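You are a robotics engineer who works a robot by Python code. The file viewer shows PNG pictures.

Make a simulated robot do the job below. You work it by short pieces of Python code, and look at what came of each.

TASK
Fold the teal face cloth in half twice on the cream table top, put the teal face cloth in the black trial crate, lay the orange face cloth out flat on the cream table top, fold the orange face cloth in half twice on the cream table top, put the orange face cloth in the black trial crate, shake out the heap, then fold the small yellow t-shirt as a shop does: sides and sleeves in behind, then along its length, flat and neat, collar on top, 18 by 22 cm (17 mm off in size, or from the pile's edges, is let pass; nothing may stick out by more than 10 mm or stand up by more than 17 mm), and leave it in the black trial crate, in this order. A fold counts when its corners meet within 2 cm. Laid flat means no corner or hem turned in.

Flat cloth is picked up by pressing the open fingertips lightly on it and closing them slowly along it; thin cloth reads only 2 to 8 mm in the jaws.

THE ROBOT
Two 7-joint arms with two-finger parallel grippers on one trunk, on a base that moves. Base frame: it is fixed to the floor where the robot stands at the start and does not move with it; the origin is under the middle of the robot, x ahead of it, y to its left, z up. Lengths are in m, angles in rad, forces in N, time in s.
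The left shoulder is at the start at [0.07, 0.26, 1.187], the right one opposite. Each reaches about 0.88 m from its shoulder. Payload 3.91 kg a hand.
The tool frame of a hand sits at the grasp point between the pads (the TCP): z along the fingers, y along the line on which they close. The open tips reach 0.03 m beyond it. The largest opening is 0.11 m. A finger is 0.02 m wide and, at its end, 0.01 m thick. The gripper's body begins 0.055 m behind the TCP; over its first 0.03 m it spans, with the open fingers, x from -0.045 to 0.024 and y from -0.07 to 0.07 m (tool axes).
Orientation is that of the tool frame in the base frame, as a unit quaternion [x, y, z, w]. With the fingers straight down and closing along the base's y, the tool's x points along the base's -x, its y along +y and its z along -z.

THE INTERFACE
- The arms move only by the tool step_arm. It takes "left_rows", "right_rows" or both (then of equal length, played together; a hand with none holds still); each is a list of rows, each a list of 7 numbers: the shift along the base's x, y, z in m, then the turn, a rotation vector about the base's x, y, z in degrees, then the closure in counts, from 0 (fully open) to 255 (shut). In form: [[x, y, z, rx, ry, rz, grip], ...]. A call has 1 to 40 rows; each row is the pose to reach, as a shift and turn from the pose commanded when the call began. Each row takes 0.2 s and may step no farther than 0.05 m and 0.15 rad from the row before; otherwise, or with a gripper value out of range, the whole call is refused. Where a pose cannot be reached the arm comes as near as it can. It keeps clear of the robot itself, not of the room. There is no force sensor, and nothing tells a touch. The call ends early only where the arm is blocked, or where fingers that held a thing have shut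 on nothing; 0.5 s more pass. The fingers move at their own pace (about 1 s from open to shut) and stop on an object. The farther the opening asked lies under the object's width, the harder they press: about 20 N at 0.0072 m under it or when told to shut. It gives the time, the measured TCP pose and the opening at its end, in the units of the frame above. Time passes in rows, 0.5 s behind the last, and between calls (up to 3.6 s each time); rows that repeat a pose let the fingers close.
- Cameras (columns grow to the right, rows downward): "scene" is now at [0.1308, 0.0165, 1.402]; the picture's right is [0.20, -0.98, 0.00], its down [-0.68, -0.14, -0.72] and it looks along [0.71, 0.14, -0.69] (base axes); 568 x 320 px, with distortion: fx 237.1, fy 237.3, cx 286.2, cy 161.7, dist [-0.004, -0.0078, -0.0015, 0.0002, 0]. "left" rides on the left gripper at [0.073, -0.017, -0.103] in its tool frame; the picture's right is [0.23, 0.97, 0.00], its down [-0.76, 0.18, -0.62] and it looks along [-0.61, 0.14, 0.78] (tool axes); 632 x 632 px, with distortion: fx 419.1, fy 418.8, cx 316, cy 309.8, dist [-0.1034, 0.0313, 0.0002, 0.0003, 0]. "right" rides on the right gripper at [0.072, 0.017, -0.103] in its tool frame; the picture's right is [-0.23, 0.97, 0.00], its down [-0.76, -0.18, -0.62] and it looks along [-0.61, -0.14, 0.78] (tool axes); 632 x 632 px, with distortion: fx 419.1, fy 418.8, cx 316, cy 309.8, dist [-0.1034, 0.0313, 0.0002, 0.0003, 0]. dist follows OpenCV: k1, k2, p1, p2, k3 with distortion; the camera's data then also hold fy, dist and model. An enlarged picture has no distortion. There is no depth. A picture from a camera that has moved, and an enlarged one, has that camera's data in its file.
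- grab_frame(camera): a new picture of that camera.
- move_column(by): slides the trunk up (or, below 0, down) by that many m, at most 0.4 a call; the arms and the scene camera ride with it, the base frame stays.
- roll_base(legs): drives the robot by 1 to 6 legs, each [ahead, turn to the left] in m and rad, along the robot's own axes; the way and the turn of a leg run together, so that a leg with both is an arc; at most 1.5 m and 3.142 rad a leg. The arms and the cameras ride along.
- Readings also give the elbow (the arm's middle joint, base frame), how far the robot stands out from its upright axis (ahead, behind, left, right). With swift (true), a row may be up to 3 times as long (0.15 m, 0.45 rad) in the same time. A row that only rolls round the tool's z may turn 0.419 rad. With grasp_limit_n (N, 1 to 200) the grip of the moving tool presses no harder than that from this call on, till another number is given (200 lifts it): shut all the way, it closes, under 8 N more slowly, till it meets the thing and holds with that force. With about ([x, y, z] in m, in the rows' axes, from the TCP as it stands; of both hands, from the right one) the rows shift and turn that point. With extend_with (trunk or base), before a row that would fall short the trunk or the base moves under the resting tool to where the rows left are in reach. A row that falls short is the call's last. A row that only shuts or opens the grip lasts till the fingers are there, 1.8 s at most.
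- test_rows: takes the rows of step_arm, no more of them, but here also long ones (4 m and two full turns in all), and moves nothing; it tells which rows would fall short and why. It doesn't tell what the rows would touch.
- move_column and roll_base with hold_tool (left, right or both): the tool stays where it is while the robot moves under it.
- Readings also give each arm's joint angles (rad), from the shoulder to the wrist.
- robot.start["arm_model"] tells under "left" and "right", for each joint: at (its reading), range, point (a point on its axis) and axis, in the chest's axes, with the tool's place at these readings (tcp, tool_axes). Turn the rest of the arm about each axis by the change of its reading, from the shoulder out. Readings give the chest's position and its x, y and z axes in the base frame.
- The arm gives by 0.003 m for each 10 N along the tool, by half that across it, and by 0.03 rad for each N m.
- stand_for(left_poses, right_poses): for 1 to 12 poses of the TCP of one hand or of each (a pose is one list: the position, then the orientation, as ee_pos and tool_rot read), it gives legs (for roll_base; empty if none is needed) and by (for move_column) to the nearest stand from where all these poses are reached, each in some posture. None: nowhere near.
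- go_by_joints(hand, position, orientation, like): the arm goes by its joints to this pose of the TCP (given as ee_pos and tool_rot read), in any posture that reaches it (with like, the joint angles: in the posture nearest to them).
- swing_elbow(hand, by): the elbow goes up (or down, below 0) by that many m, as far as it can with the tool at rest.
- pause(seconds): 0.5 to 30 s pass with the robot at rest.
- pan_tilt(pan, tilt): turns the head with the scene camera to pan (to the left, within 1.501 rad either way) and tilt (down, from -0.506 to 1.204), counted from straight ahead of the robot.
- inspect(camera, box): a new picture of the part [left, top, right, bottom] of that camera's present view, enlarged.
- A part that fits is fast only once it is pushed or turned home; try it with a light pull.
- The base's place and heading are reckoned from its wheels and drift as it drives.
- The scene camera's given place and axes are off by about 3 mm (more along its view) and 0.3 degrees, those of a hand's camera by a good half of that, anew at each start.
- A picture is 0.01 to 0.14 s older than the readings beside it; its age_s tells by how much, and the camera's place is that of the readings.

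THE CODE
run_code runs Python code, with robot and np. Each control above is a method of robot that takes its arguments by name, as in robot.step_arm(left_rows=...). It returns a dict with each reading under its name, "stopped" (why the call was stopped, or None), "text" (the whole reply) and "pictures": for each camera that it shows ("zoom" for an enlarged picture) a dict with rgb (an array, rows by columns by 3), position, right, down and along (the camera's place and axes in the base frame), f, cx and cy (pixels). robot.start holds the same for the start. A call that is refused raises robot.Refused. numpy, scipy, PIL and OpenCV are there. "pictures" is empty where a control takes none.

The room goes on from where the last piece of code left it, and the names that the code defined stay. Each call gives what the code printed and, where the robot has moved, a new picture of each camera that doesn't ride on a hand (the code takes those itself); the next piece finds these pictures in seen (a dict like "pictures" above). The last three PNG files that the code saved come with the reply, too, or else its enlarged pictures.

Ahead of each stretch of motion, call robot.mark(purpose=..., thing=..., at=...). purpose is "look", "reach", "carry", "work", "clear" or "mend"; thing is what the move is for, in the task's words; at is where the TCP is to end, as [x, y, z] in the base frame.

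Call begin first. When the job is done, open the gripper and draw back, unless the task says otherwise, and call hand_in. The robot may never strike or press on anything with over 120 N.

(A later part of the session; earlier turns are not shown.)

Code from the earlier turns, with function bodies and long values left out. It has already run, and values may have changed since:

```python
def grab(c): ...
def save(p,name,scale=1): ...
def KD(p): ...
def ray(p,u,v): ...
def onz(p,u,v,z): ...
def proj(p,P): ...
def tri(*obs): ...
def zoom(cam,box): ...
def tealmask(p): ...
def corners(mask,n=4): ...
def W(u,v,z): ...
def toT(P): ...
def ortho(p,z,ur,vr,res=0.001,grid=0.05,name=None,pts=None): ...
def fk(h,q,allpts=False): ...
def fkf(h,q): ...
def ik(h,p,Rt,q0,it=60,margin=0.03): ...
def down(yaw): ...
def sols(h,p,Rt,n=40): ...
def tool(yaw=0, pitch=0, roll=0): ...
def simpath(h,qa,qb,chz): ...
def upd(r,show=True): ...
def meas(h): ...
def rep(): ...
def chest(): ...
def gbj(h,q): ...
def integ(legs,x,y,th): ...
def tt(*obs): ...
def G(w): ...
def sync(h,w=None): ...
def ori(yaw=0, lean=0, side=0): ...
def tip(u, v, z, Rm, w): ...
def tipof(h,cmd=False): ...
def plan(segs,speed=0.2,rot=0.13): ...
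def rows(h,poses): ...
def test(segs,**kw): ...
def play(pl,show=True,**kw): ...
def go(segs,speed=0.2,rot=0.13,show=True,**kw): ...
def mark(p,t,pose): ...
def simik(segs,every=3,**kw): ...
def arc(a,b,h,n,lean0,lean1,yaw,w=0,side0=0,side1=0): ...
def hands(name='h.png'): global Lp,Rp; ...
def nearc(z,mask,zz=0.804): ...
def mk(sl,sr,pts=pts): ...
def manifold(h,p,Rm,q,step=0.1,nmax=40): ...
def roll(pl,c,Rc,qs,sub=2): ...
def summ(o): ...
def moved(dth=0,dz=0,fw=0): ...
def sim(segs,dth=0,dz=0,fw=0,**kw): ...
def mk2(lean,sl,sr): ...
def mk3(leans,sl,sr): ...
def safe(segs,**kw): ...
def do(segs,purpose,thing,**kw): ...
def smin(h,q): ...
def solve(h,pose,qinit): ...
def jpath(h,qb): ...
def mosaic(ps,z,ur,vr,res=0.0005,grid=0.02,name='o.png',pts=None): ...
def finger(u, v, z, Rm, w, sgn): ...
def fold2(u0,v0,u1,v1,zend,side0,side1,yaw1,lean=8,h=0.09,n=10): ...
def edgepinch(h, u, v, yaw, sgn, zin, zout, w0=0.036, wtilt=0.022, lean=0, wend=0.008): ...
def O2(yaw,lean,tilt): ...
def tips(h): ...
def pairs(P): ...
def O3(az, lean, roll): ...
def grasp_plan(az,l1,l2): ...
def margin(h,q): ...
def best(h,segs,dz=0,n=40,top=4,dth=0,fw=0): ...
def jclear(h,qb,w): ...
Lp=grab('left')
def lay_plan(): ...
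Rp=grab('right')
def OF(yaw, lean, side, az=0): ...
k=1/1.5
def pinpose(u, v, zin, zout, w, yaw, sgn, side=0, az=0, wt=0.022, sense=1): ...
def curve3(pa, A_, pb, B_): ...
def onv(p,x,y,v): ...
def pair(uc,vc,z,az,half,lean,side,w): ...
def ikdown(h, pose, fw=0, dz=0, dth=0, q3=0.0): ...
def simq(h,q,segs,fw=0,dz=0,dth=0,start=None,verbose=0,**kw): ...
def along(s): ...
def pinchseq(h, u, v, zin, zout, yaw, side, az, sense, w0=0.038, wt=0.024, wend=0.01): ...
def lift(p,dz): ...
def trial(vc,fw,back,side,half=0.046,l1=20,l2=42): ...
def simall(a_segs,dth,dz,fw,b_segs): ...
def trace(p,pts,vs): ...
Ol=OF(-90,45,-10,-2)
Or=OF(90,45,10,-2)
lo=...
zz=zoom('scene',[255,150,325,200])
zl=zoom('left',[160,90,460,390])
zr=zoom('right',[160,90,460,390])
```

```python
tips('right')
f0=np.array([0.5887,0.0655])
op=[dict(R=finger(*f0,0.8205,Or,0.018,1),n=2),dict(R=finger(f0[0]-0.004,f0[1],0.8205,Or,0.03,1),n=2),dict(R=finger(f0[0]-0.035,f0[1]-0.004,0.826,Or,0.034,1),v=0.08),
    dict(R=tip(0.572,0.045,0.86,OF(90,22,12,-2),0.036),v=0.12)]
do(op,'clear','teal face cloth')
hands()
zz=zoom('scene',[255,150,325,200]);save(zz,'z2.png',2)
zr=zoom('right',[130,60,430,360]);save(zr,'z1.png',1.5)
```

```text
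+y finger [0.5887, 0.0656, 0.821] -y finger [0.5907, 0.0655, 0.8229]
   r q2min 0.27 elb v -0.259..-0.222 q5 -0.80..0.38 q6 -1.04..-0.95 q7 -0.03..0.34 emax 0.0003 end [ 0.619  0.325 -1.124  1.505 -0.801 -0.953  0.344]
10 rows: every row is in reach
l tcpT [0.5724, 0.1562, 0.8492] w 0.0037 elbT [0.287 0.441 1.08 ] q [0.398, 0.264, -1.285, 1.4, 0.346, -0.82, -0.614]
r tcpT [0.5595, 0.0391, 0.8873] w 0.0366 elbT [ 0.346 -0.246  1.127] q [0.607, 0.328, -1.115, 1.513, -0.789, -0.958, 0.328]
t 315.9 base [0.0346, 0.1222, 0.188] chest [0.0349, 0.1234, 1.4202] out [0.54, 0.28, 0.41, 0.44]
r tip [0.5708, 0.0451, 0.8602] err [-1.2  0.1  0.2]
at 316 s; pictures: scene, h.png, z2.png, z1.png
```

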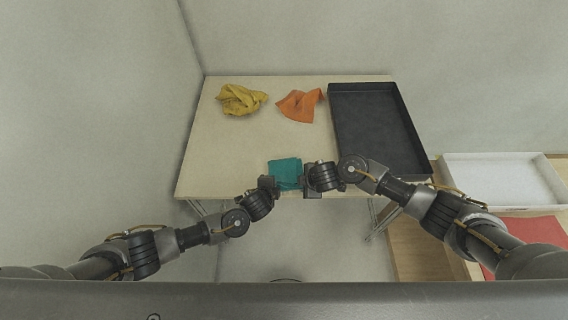

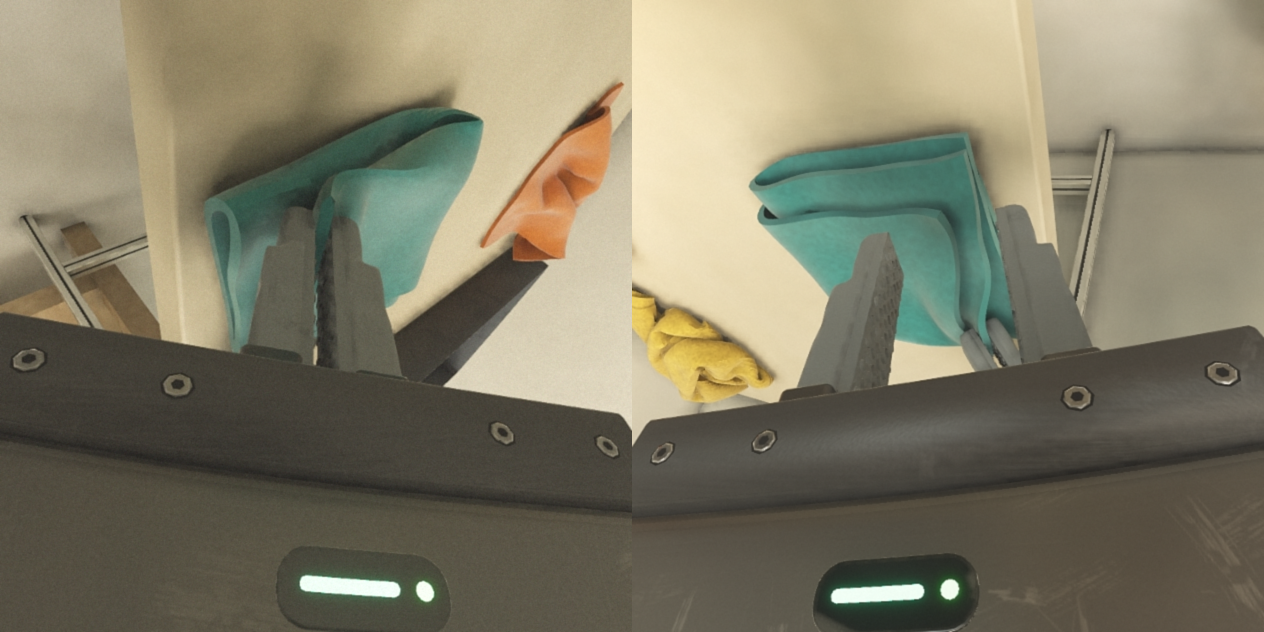

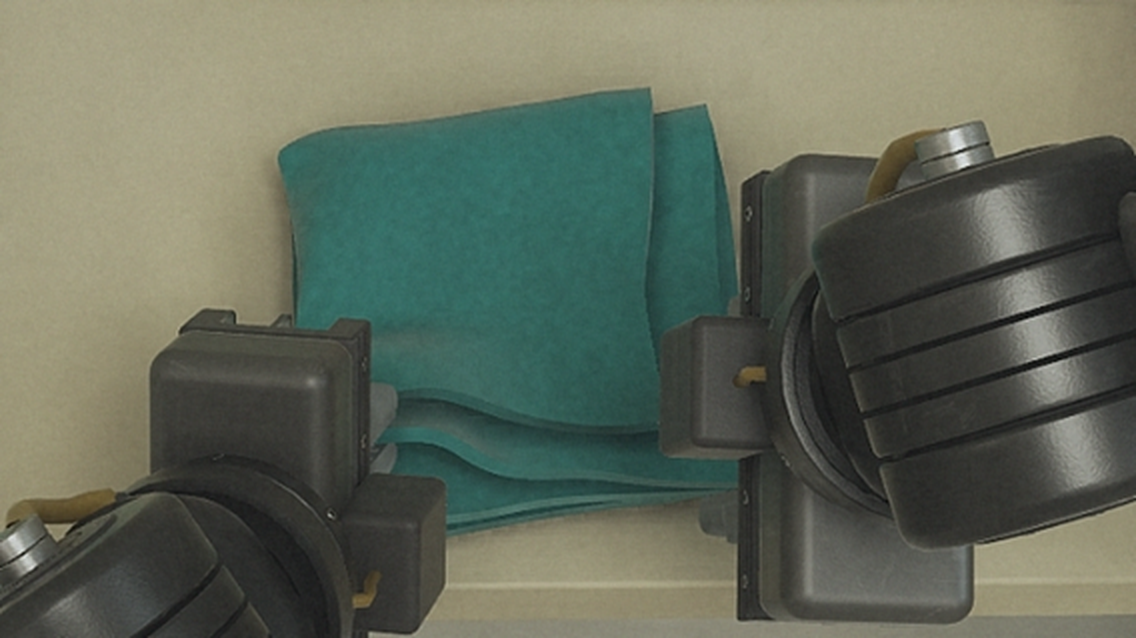

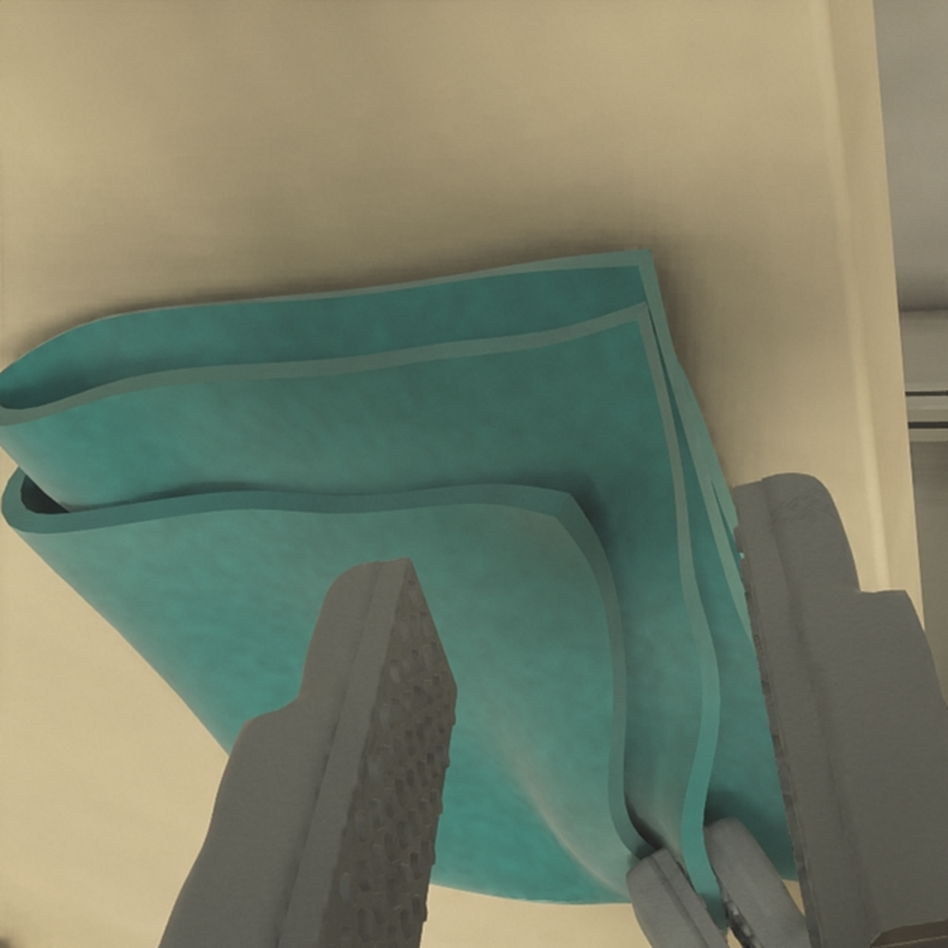

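```python
print('B1',toT(onz(zr,640*k,265*k,0.808)),'B2',[toT(onz(zr,640*k,320*k,z_)) for z_ in (0.811,0.815)],'A2',[toT(onz(zr,558*k,517*k,z_)) for z_ in (0.816,0.822,0.828)])
curve3(zr,[(558*k,517*k),(595*k,580*k),(612*k,660*k)],zz,np.array([(668,425),(655,430),(600,427),(540,417),(480,398),(430,392)])/2)
curve3(zr,[(480*k,505*k),(330*k,512*k),(200*k,512*k),(60*k,532*k),(10*k,520*k)],zz,np.array([(660,400),(652,340),(645,280),(648,220),(651,150),(650,90)])/2)
curve3(zr,[(330*k,372*k),(200*k,380*k),(60*k,412*k),(5*k,418*k)],zz,np.array([(730,310),(722,270),(717,220),(714,160),(707,106)])/2)
```

```text
B1 [0.58  0.034 0.808] B2 [array([0.58 , 0.041, 0.811]), array([0.578, 0.038, 0.815])] A2 [array([0.601, 0.073, 0.816]), array([0.597, 0.067, 0.822]), array([0.593, 0.062, 0.828])]
[0.646 0.134 0.745] e 0.0006 199
[0.61  0.104 0.798] e 0.0000 130
[0.599 0.105 0.818] e 0.0000 131
[0.61  0.065 0.823] e 0.0001 20
[0.64  0.067 0.823] e 0.0000 77
[0.665 0.065 0.825] e 0.0000 126
[0.691 0.063 0.833] e 0.0001 177
[0.705 0.063 0.831] e 0.0000 199
[0.63  0.042 0.82 ] e 0.0013 0
[0.656 0.043 0.818] e 0.0000 75
[0.682 0.044 0.825] e 0.0001 149
[0.695 0.045 0.825] e 0.0000 182
at 316 s; pictures: none, as the robot has not moved
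```

```python
def pp(w,zin,zout,wt=0.022): return pinpose(0.622,0.078,zin,zout,w,90,-1,8,0,wt,1)
segs=[dict(R=pp(0.038,0.838,0.838)),dict(R=pp(0.038,0.8147,0.8175),v=0.05)]
do(segs,'mend','teal face cloth');tips('right')
hands()
zz=zoom('scene',[255,150,325,200]);save(zz,'z2.png',2)
zr=zoom('right',[200,120,420,340]);save(zr,'z1.png',1.5)
```

```text
r q2min -0.17 elb v -0.216..-0.063 q5 -1.15..-0.97 q6 -0.92..-0.60 q7 0.00..0.39 emax 0.0003 end [ 0.928 -0.17  -0.952  0.245 -1.031 -0.602  0.   ]
7 rows: every row is in reach
l tcpT [0.5725, 0.1561, 0.8489] w 0.0037 elbT [0.287 0.44  1.08 ] q [0.398, 0.264, -1.285, 1.398, 0.347, -0.82, -0.614]
r tcpT [0.6048, 0.0741, 0.8463] w 0.0366 elbT [ 0.431 -0.066  1.211] q [0.92, -0.159, -0.956, 0.281, -1.042, -0.614, 0.024]
t 318.1 base [0.0346, 0.1222, 0.188] chest [0.0352, 0.1236, 1.4203] out [0.61, 0.28, 0.41, 0.32]
r tip [0.6027, 0.0782, 0.8167] err [-0.4  0.2  0.6]
+y finger [0.5844, 0.0782, 0.8179] -y finger [0.6209, 0.0782, 0.8154]
at 318 s; pictures: scene, h.png, z2.png, z1.png
```

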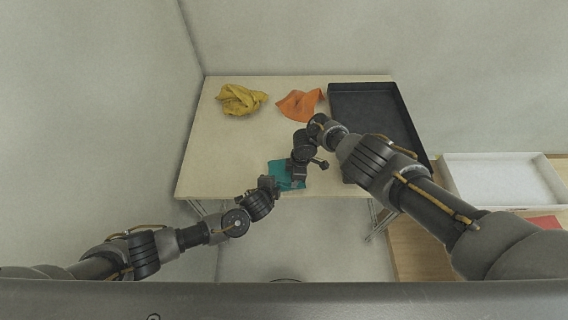

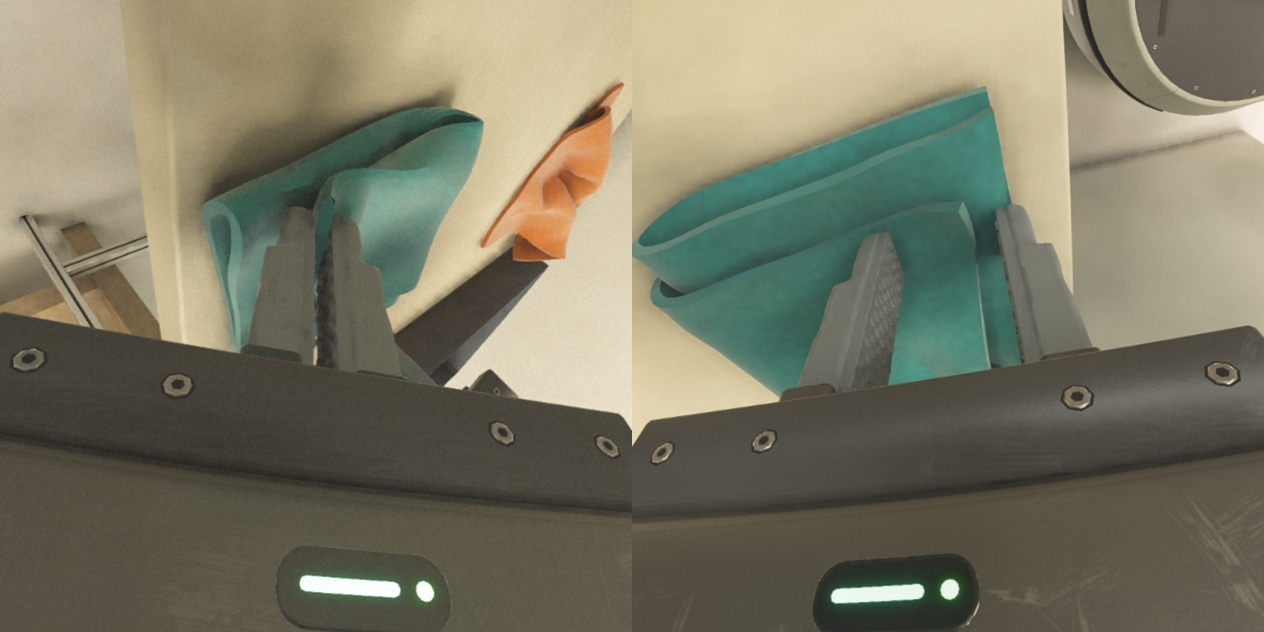

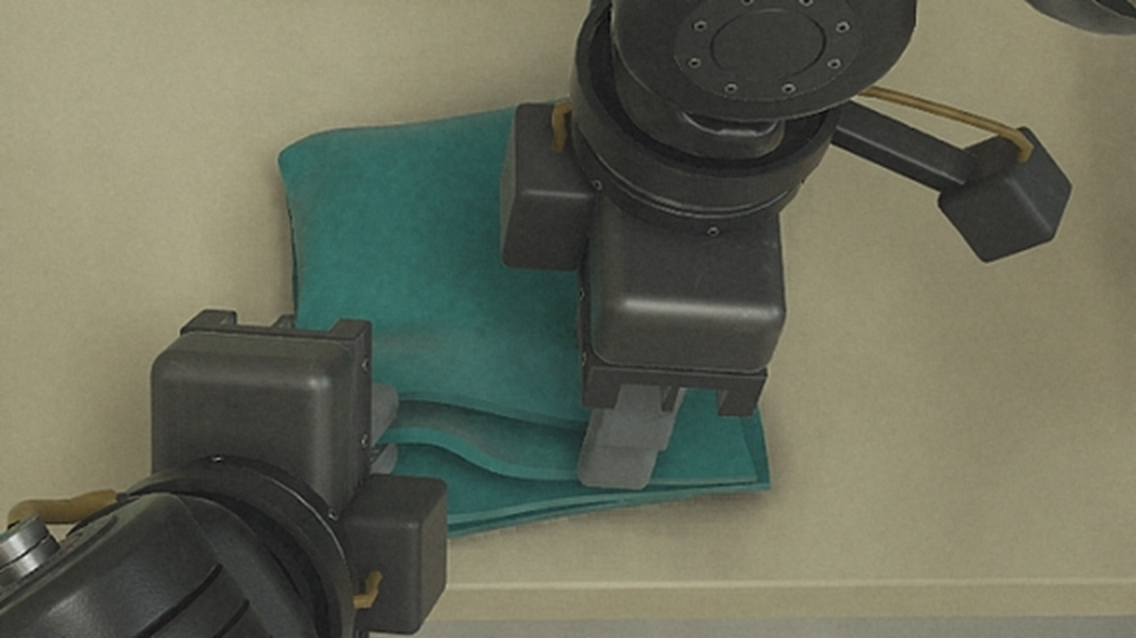

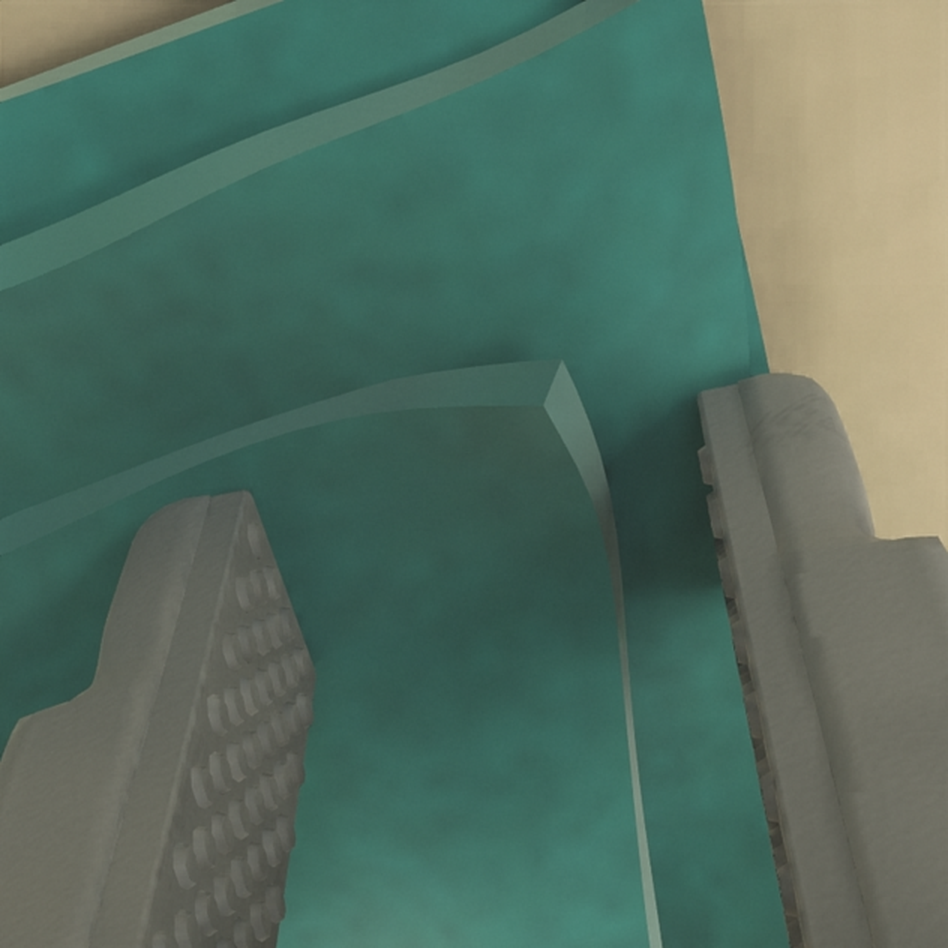

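```python
ps=[pp(w,0.8142,0.8148) for w in (0.036,0.029,0.022,0.015,0.008)];last=list(ps[-1]);last[2]=0
do([dict(R=p) for p in ps]+[dict(R=last,n=2)],'mend','teal face cloth')
hands()
zz=zoom('scene',[255,150,325,200]);save(zz,'z2.png',2)
zr=zoom('right',[200,90,420,310]);save(zr,'z1.png',1.5)
```

```text
r q2min -0.19 elb v -0.092..-0.057 q5 -1.05..-0.97 q6 -0.62..-0.57 q7 -0.05..0.15 emax 0.0003 end [ 0.94  -0.185 -0.972  0.201 -0.965 -0.569 -0.048]
7 rows: every row is in reach
l tcpT [0.5724, 0.1556, 0.8491] w 0.0037 elbT [0.287 0.44  1.08 ] q [0.398, 0.264, -1.285, 1.398, 0.344, -0.817, -0.613]
r tcpT [0.6182, 0.0743, 0.8449] w 0.0047 elbT [ 0.434 -0.059  1.217] q [0.937, -0.18, -0.962, 0.215, -0.972, -0.578, -0.047]
t 320.4 base [0.0346, 0.1222, 0.188] chest [0.0348, 0.1233, 1.4202] out [0.62, 0.28, 0.41, 0.33]
r tip [0.6173, 0.0786, 0.8152] err [-0.7  0.6  0.9]
at 320 s; pictures: scene, h.png, z2.png, z1.png
```

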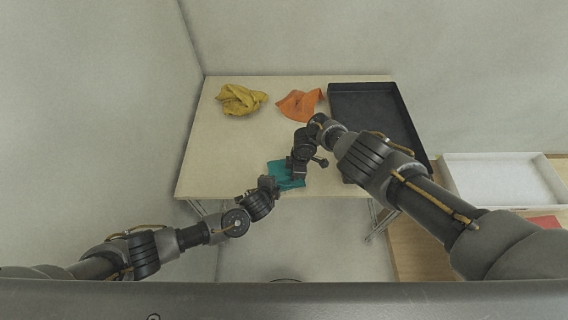

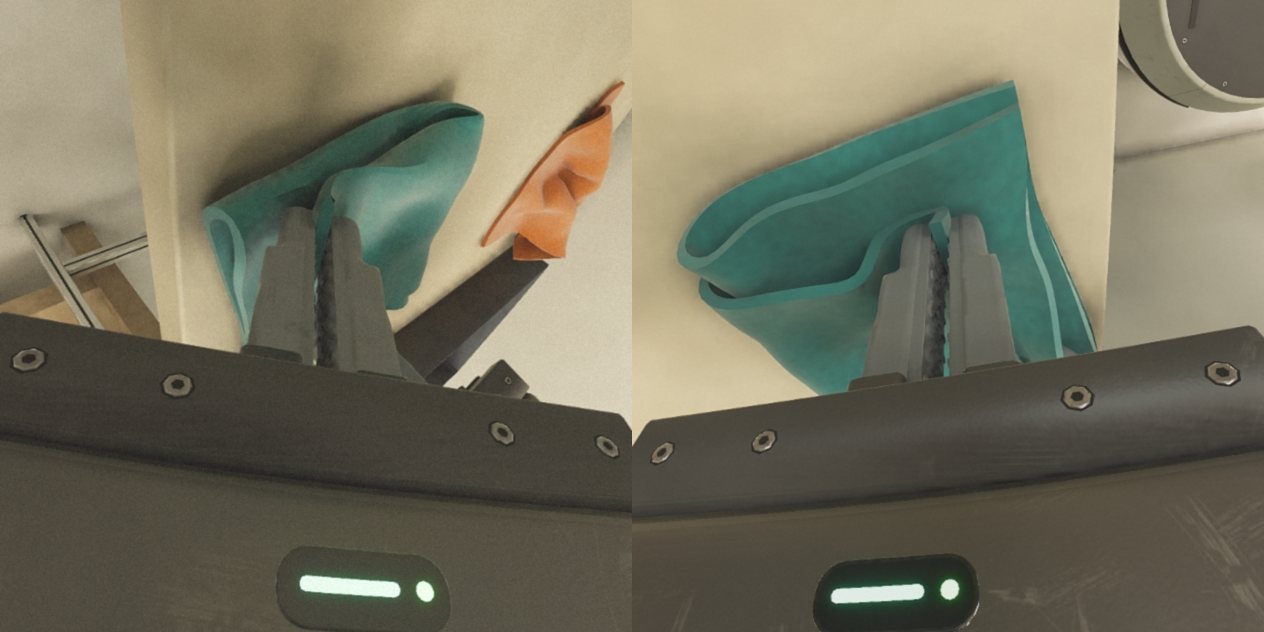

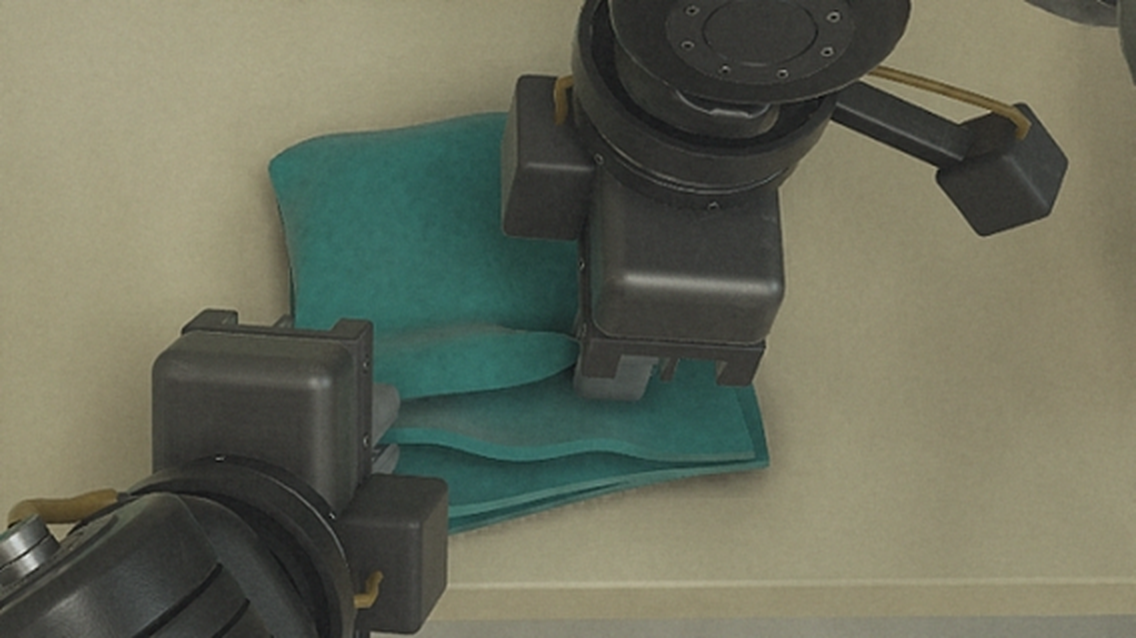

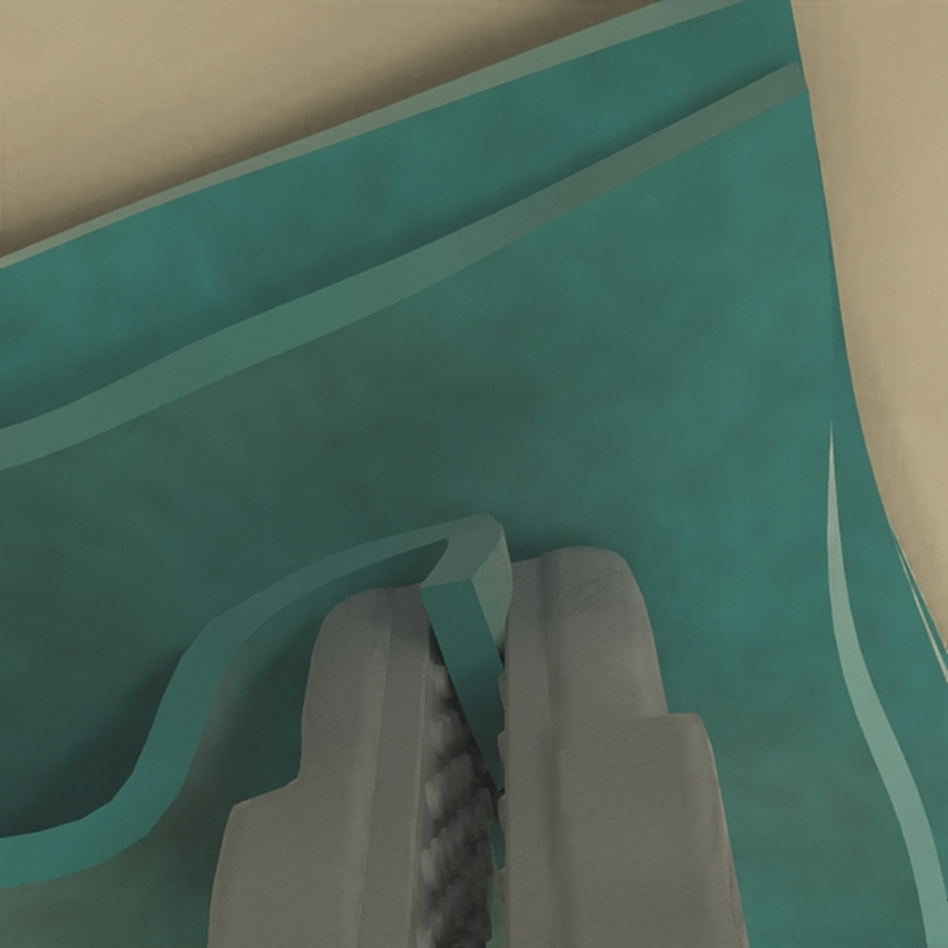

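```python
B1=toT(onz(Rp,1008-632,88,0.808));B2=toT(onz(Rp,1018-632,110,0.812));print(B1,B2,'held',onv(zr,447*k,583*k,0.062),onv(zr,447*k,583*k,0.065))
segs=[dict(R=tip(0.616,0.074,0.832,OF(90,15,8,0),0),v=0.08),dict(R=tip(0.602,0.060,0.83,OF(90,42,8,0),0),v=0.06)]
do(segs,'mend','teal face cloth')
hands()
zz=zoom('scene',[255,150,325,200]);save(zz,'z2.png',2)
zr=zoom('right',[130,60,430,360]);save(zr,'z1.png',1.5)
```

```text
[0.589 0.034 0.808] [0.587 0.039 0.812] held [0.619 0.062 0.827] [0.62  0.065 0.822]
   r q2min -0.03 elb v -0.227..-0.113 q5 -1.01..0.07 q6 -0.96..-0.57 q7 0.15..0.39 emax 0.0002 end [ 0.787  0.28  -1.806  1.391  0.074 -0.96   0.151]
7 rows: every row is in reach
l tcpT [0.5715, 0.1506, 0.8507] w 0.004 elbT [0.287 0.44  1.079] q [0.396, 0.262, -1.286, 1.403, 0.344, -0.808, -0.613]
r tcpT [0.5819, 0.0607, 0.8529] w 0.004 elbT [ 0.385 -0.225  1.153] q [0.792, 0.278, -1.812, 1.395, 0.072, -0.949, 0.164]
t 322.4 base [0.0346, 0.1222, 0.188] chest [0.0353, 0.1237, 1.4197] out [0.56, 0.28, 0.4, 0.41]
r tip [0.6017, 0.0653, 0.8308] err [-0.3  5.3  0.8]
at 322 s; pictures: scene, h.png, z2.png, z1.png
```

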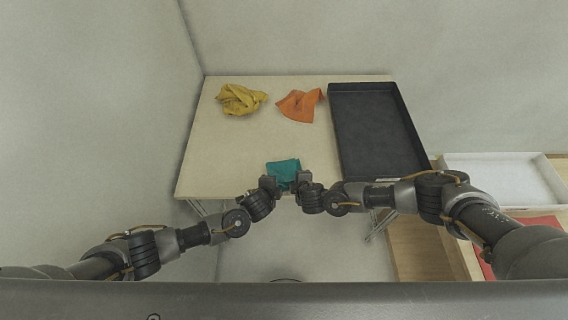

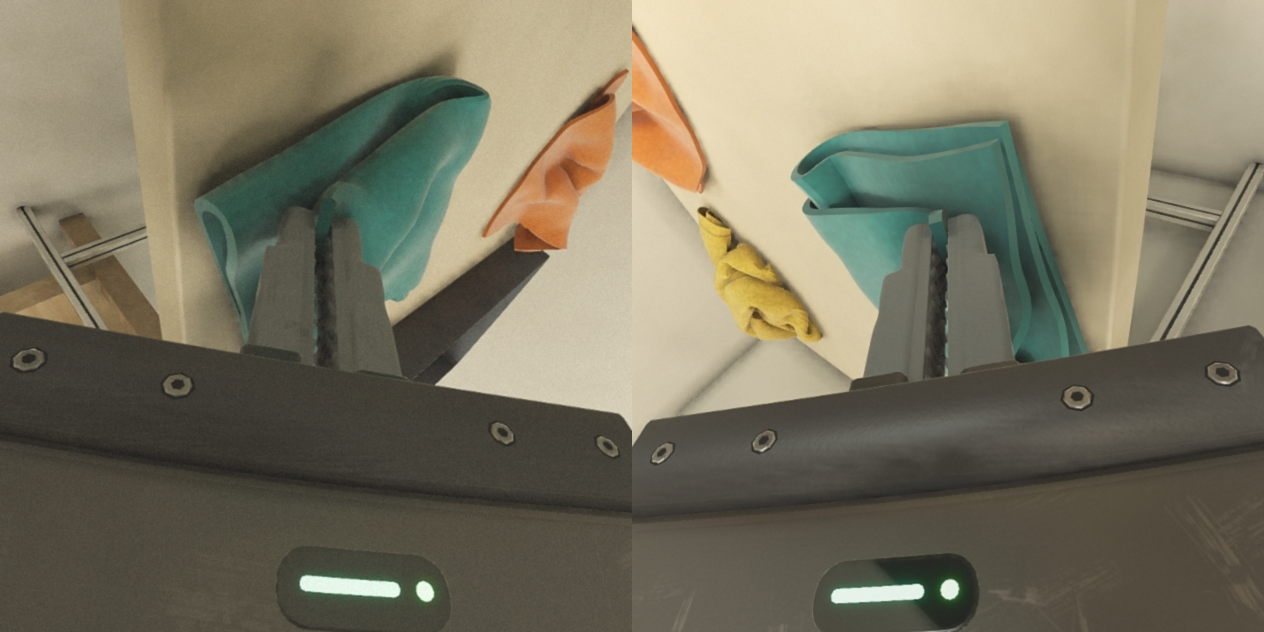

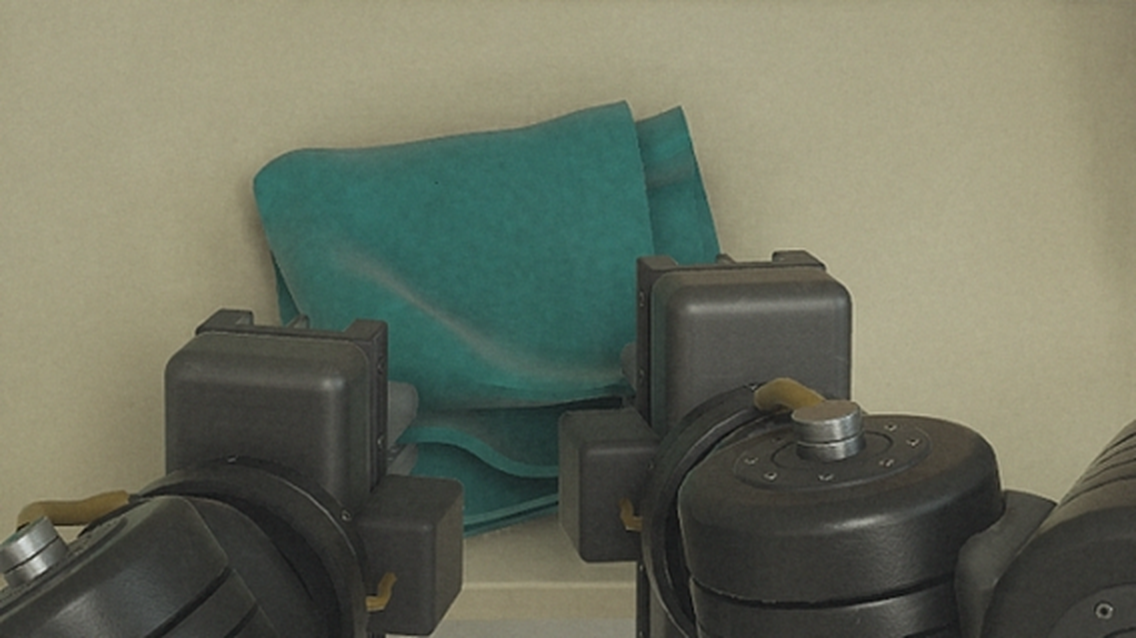

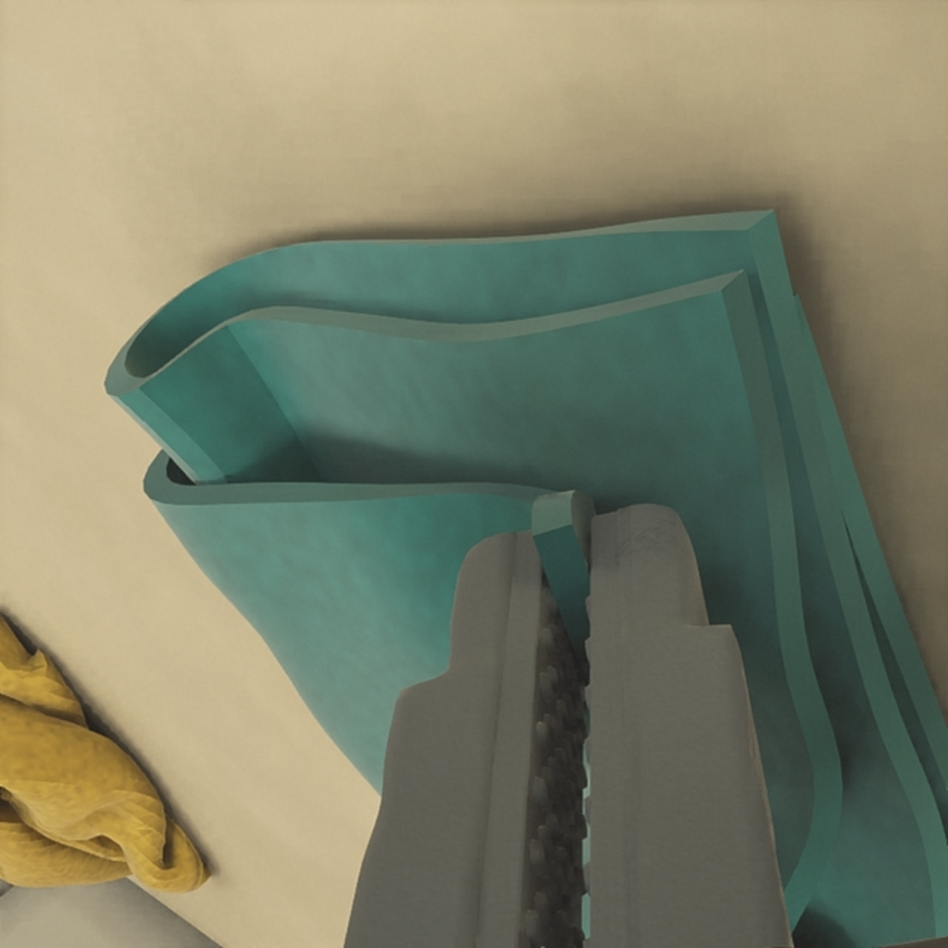

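```python
f0=np.array([0.5915,0.150])
Ol=OF(-90,45,-10,-2)
segs=[dict(L=finger(*f0,0.827,Ol,0.02,-1),R=tip(0.602,0.069,0.83,OF(90,42,8,0),0),n=2),dict(L=finger(f0[0]-0.003,f0[1],0.827,Ol,0.03,-1),n=1),
      dict(L=finger(f0[0]-0.03,f0[1]+0.005,0.835,Ol,0.034,-1),v=0.1),dict(L=tip(0.62,0.26,0.90,OF(-45,55,0,-5),0.04))]
segs2=[dict(R=tip(0.66,0.04,0.95,OF(90,50,8,5),0)),dict(R=tip(0.74,0.04,1.18,OF(90,72,0,15),0),L=tip(0.64,0.27,0.95,OF(0,62,0,-10),0.05))]
safe(segs+segs2);simik(segs+segs2,every=4)
```

```text
l q2min 0.26 elb v 0.441..0.496 q5 0.34..0.60 q6 -0.90..-0.68 q7 -0.66..0.38 emax 0.0001 end [ 0.14   0.377 -0.766  1.751  0.401 -0.683  0.377]
   r q2min 0.26 elb v -0.304..-0.219 q5 0.01..0.20 q6 -1.09..-0.97 q7 -0.10..0.16 emax 0.0000 end [ 1.301  0.494 -1.785  1.852  0.202 -1.09  -0.096]
21 rows: every row is in reach
LEFT ELBOW NEAR WALL
l 1 q [ 0.401  0.263 -1.282  1.403  0.347 -0.826 -0.616] elb [ 0.224  0.33  -0.34 ] elbT v 0.441 e 0.0001
l 5 q [ 0.383  0.307 -1.319  1.526  0.425 -0.895 -0.661] elb [ 0.215  0.346 -0.34 ] elbT v 0.457 e 0.0000
l 9 q [ 0.287  0.381 -1.142  1.618  0.555 -0.821 -0.412] elb [ 0.185  0.374 -0.343] elbT v 0.486 e 0.0000
l 13 q [ 0.248  0.396 -1.045  1.649  0.596 -0.807 -0.27 ] elb [ 0.173  0.381 -0.345] elbT v 0.493 e 0.0000
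l 17 q [ 0.209  0.4   -0.942  1.692  0.513 -0.767 -0.047] elb [ 0.162  0.384 -0.347] elbT v 0.496 e 0.0000
l 21 q [ 0.141  0.377 -0.766  1.751  0.401 -0.683  0.378] elb [ 0.142  0.379 -0.353] elbT v 0.492 e 0.0000
r 1 q [ 0.792  0.27  -1.813  1.388  0.07  -0.965  0.162] elb [ 0.33  -0.332 -0.267] elbT v -0.223 e 0.0001
r 5 q [ 0.79   0.26  -1.81   1.381  0.068 -0.969  0.162] elb [ 0.33  -0.328 -0.268] elbT v -0.219 e 0.0000
r 9 q [ 0.79   0.26  -1.81   1.381  0.068 -0.969  0.162] elb [ 0.33  -0.328 -0.268] elbT v -0.219 e 0.0000
r 13 q [ 0.885  0.346 -1.798  1.532  0.053 -0.997  0.128] elb [ 0.349 -0.36  -0.237] elbT v -0.251 e 0.0000
r 17 q [ 1.083  0.457 -1.784  1.753  0.09  -1.059  0.032] elb [ 0.379 -0.4   -0.171] elbT v -0.291 e 0.0000
r 21 q [ 1.301  0.494 -1.785  1.852  0.202 -1.09  -0.096] elb [ 0.403 -0.413 -0.099] elbT v -0.304 e 0.0000
at 322 s; pictures: scene
```

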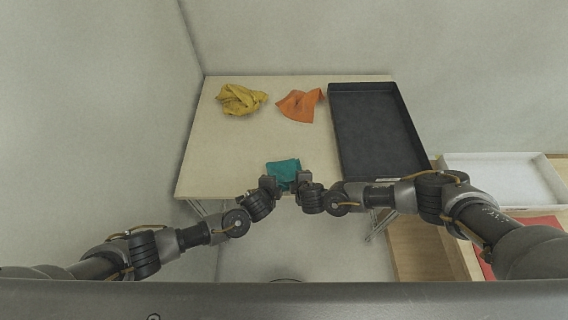

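```python
segs=[dict(L=finger(*f0,0.827,Ol,0.02,-1),n=2),dict(L=finger(f0[0]-0.003,f0[1],0.827,Ol,0.03,-1),n=1),
      dict(L=finger(f0[0]-0.026,f0[1]+0.004,0.835,OF(-90,42,-10,-2),0.034,-1),v=0.1),dict(L=tip(0.585,0.165,0.865,OF(-90,35,-8,-2),0.036),v=0.12)]
do(segs,'mend','teal face cloth')
hands()
zz=zoom('scene',[255,150,325,200]);save(zz,'z2.png',2)
zr=zoom('right',[130,60,430,360]);save(zr,'z1.png',1.5)
```

```text
l q2min 0.26 elb v 0.441..0.456 q5 -0.02..0.35 q6 -1.09..-0.83 q7 -0.62..-0.52 emax 0.0002 end [ 0.368  0.285 -1.035  1.589 -0.019 -1.092 -0.518]
7 rows: every row is in reach
l tcpT [0.5685, 0.1698, 0.8891] w 0.0369 elbT [0.281 0.451 1.079] q [0.363, 0.283, -1.021, 1.588, -0.031, -1.089, -0.524]
r tcpT [0.5817, 0.0559, 0.8518] w 0.0037 elbT [ 0.384 -0.227  1.153] q [0.792, 0.281, -1.813, 1.396, 0.07, -0.962, 0.164]
t 324.4 base [0.0346, 0.1222, 0.188] chest [0.0355, 0.1235, 1.4197] out [0.55, 0.28, 0.42, 0.41]
l tip [0.5853, 0.1649, 0.8647] err [ 0.3 -0.1 -0.3]
at 324 s; pictures: scene, h.png, z2.png, z1.png
```

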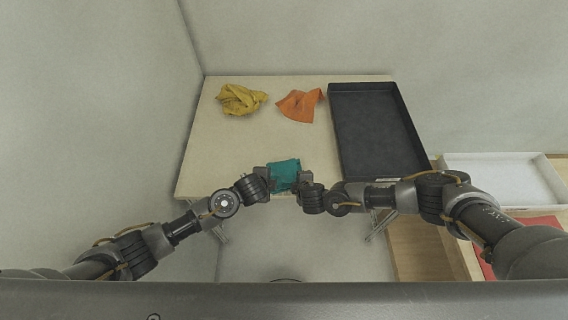

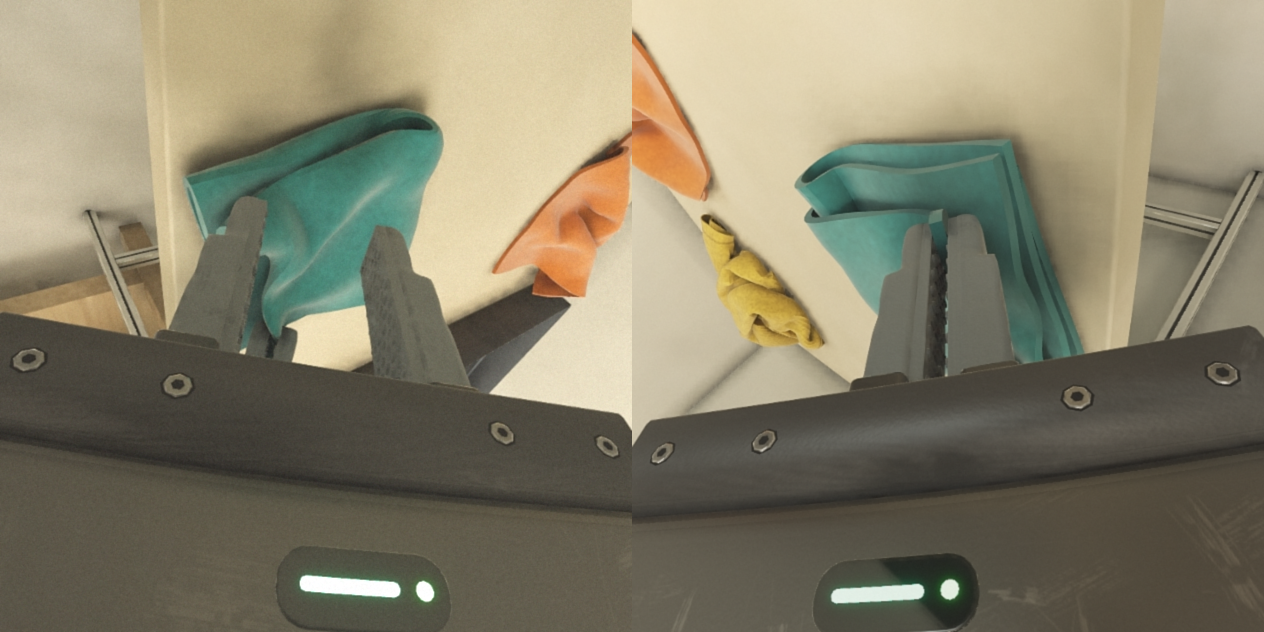

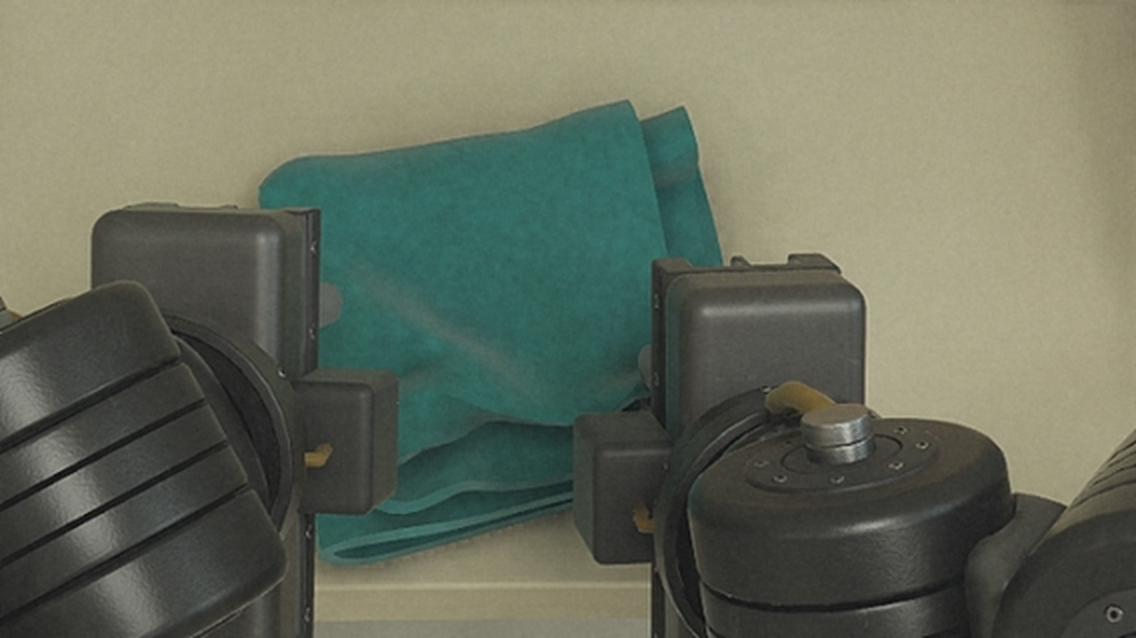

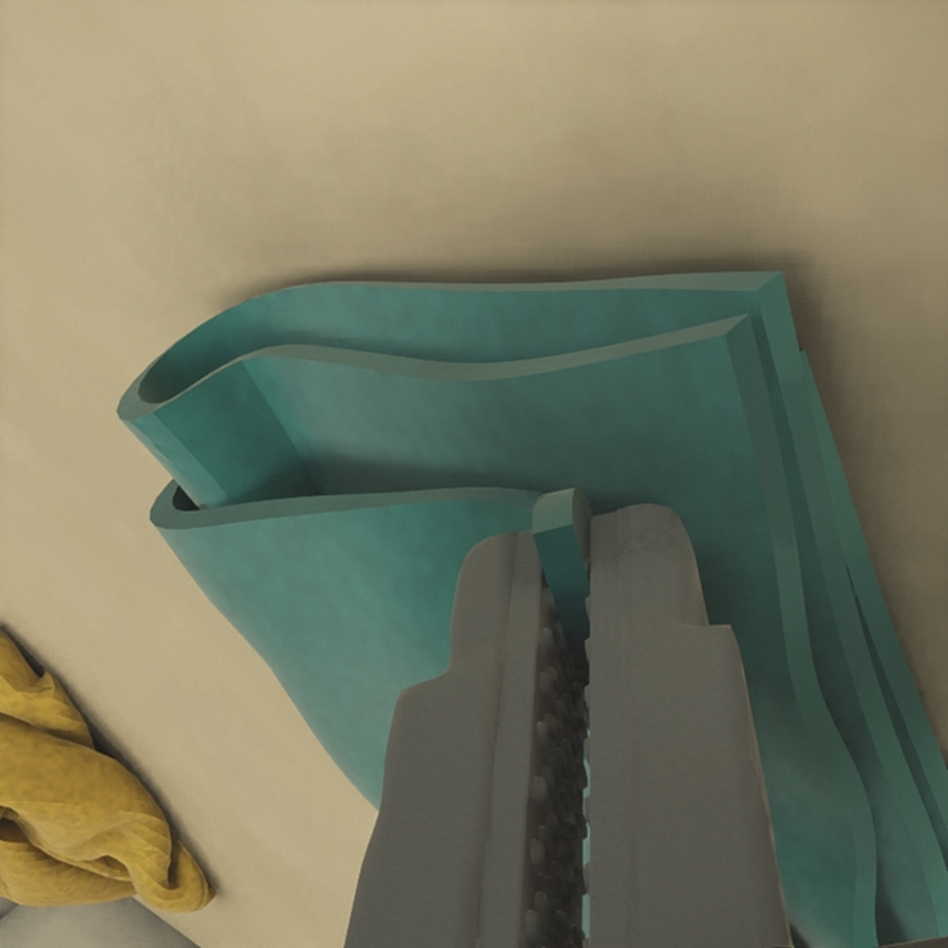

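```python
hov=tip(0.66,0.27,0.95,OF(0,62,0,-10),0.036)
q,e=ikdown('left',hov);print(q,e);jclear('left',q,0.036)
robot.mark(purpose='mend',thing='teal face cloth',at=hov[0].tolist())
try:
    r=gbj('left',q);sync('left')
    segs2=[dict(R=tip(0.64,0.07,0.95,OF(90,50,8,5),0)),dict(R=tip(0.74,0.07,1.19,OF(90,72,0,15),0))]
    do(segs2,'mend','teal face cloth')
except robot.Refused as ex: print(ex)
hands()
zz=zoom('scene',[235,85,355,195]);save(zz,'z2.png',2)
```

```text
[-0.012 -0.109 -0.063  1.706 -0.044 -0.626 -0.117] [0.159 0.329 1.043]
  tips [0.6   0.165 0.875] [0.571 0.166 0.854] elb [0.281 0.451 1.079]
  tips [0.614 0.15  0.897] [0.585 0.145 0.876] elb [0.268 0.435 1.071]
  tips [0.629 0.144 0.917] [0.601 0.133 0.897] elb [0.255 0.419 1.063]
  tips [0.643 0.148 0.934] [0.617 0.131 0.917] elb [0.241 0.404 1.057]
  tips [0.656 0.162 0.948] [0.632 0.138 0.933] elb [0.225 0.389 1.052]
  tips [0.665 0.183 0.957] [0.645 0.155 0.945] elb [0.21  0.374 1.048]
  tips [0.671 0.212 0.96 ] [0.655 0.181 0.953] elb [0.193 0.359 1.045]
  tips [0.67  0.247 0.958] [0.659 0.213 0.954] elb [0.176 0.344 1.044]
  tips [0.663 0.288 0.95 ] [0.657 0.252 0.95 ] elb [0.159 0.329 1.043]
l tcpT [0.6339, 0.2753, 0.9639] w 0.0369 elbT [0.159 0.329 1.043] q [-0.012, -0.112, -0.058, 1.707, -0.047, -0.627, -0.12]
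r tcpT [0.5817, 0.056, 0.8519] w 0.0037 elbT [ 0.384 -0.227  1.153] q [0.792, 0.281, -1.813, 1.398, 0.07, -0.963, 0.164]
t 326.6 base [0.0346, 0.1222, 0.188] chest [0.0354, 0.1235, 1.4195] out [0.61, 0.28, 0.32, 0.41]
   r q2min 0.31 elb v -0.280..-0.236 q5 0.05..0.12 q6 -1.15..-1.00 q7 -0.05..0.14 emax 0.0000 end [ 1.308  0.425 -1.746  1.83   0.12  -1.14  -0.045]
11 rows: every row is in reach
l tcpT [0.6343, 0.275, 0.9643] w 0.0369 elbT [0.159 0.329 1.044] q [-0.012, -0.112, -0.058, 1.703, -0.047, -0.625, -0.12]
r tcpT [0.7122, 0.0621, 1.1991] w 0.0037 elbT [ 0.467 -0.28   1.321] q [1.304, 0.426, -1.751, 1.829, 0.145, -1.14, -0.065]
t 329.4 base [0.0346, 0.1222, 0.188] chest [0.0354, 0.1235, 1.4205] out [0.69, 0.28, 0.32, 0.45]
r tip [0.7398, 0.0694, 1.1899] err [-0.2 -0.6 -0.1]
at 331 s; pictures: scene, h.png, z2.png
```

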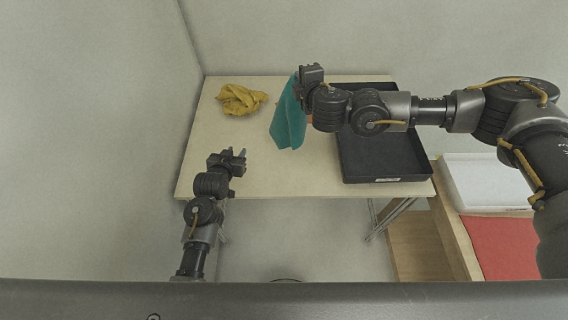

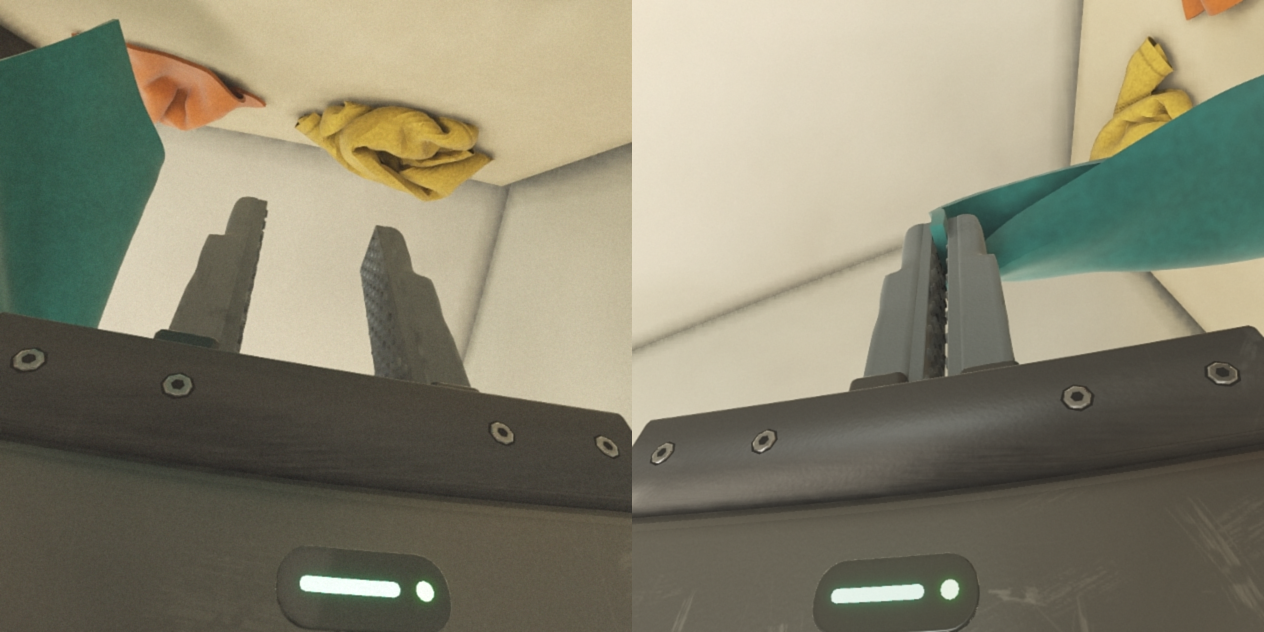

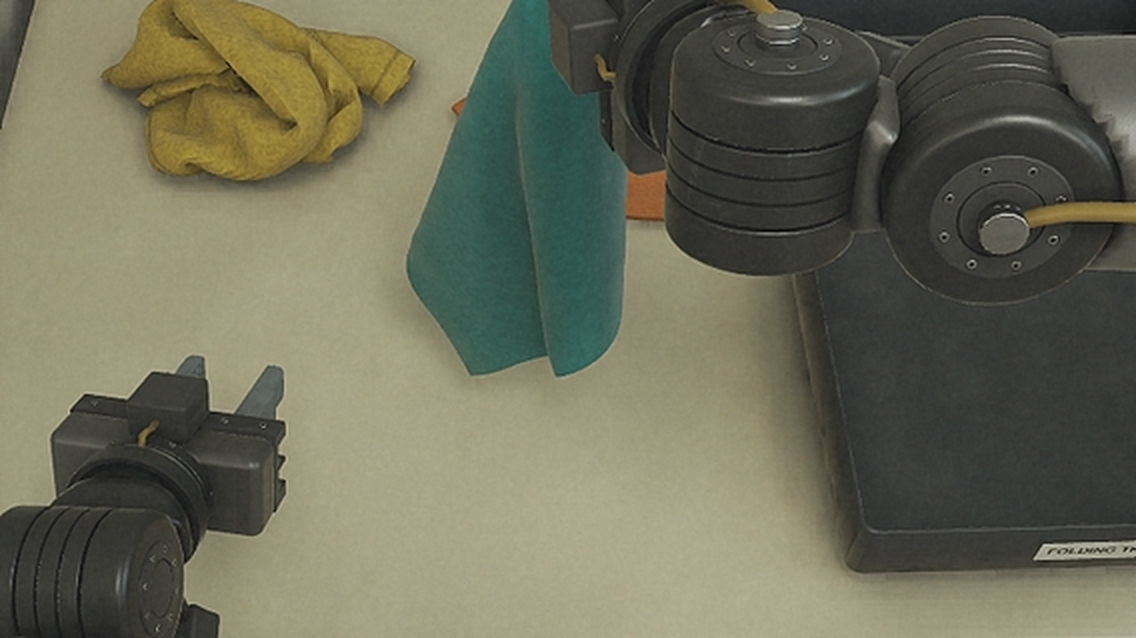

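```python
zz=zoom('scene',[255,65,325,160]);save(zz,'z2.png',2)
zl=zoom('left',[0,0,330,330]);zr=zoom('right',[280,30,632,382]);save(np.hstack([zl['rgb'],zr['rgb']]),'z1.png')
print(tt((Lp,118,20),(zz,0,0)) if 0 else '')
```

```text
at 335 s; pictures: z2.png, z1.png
```

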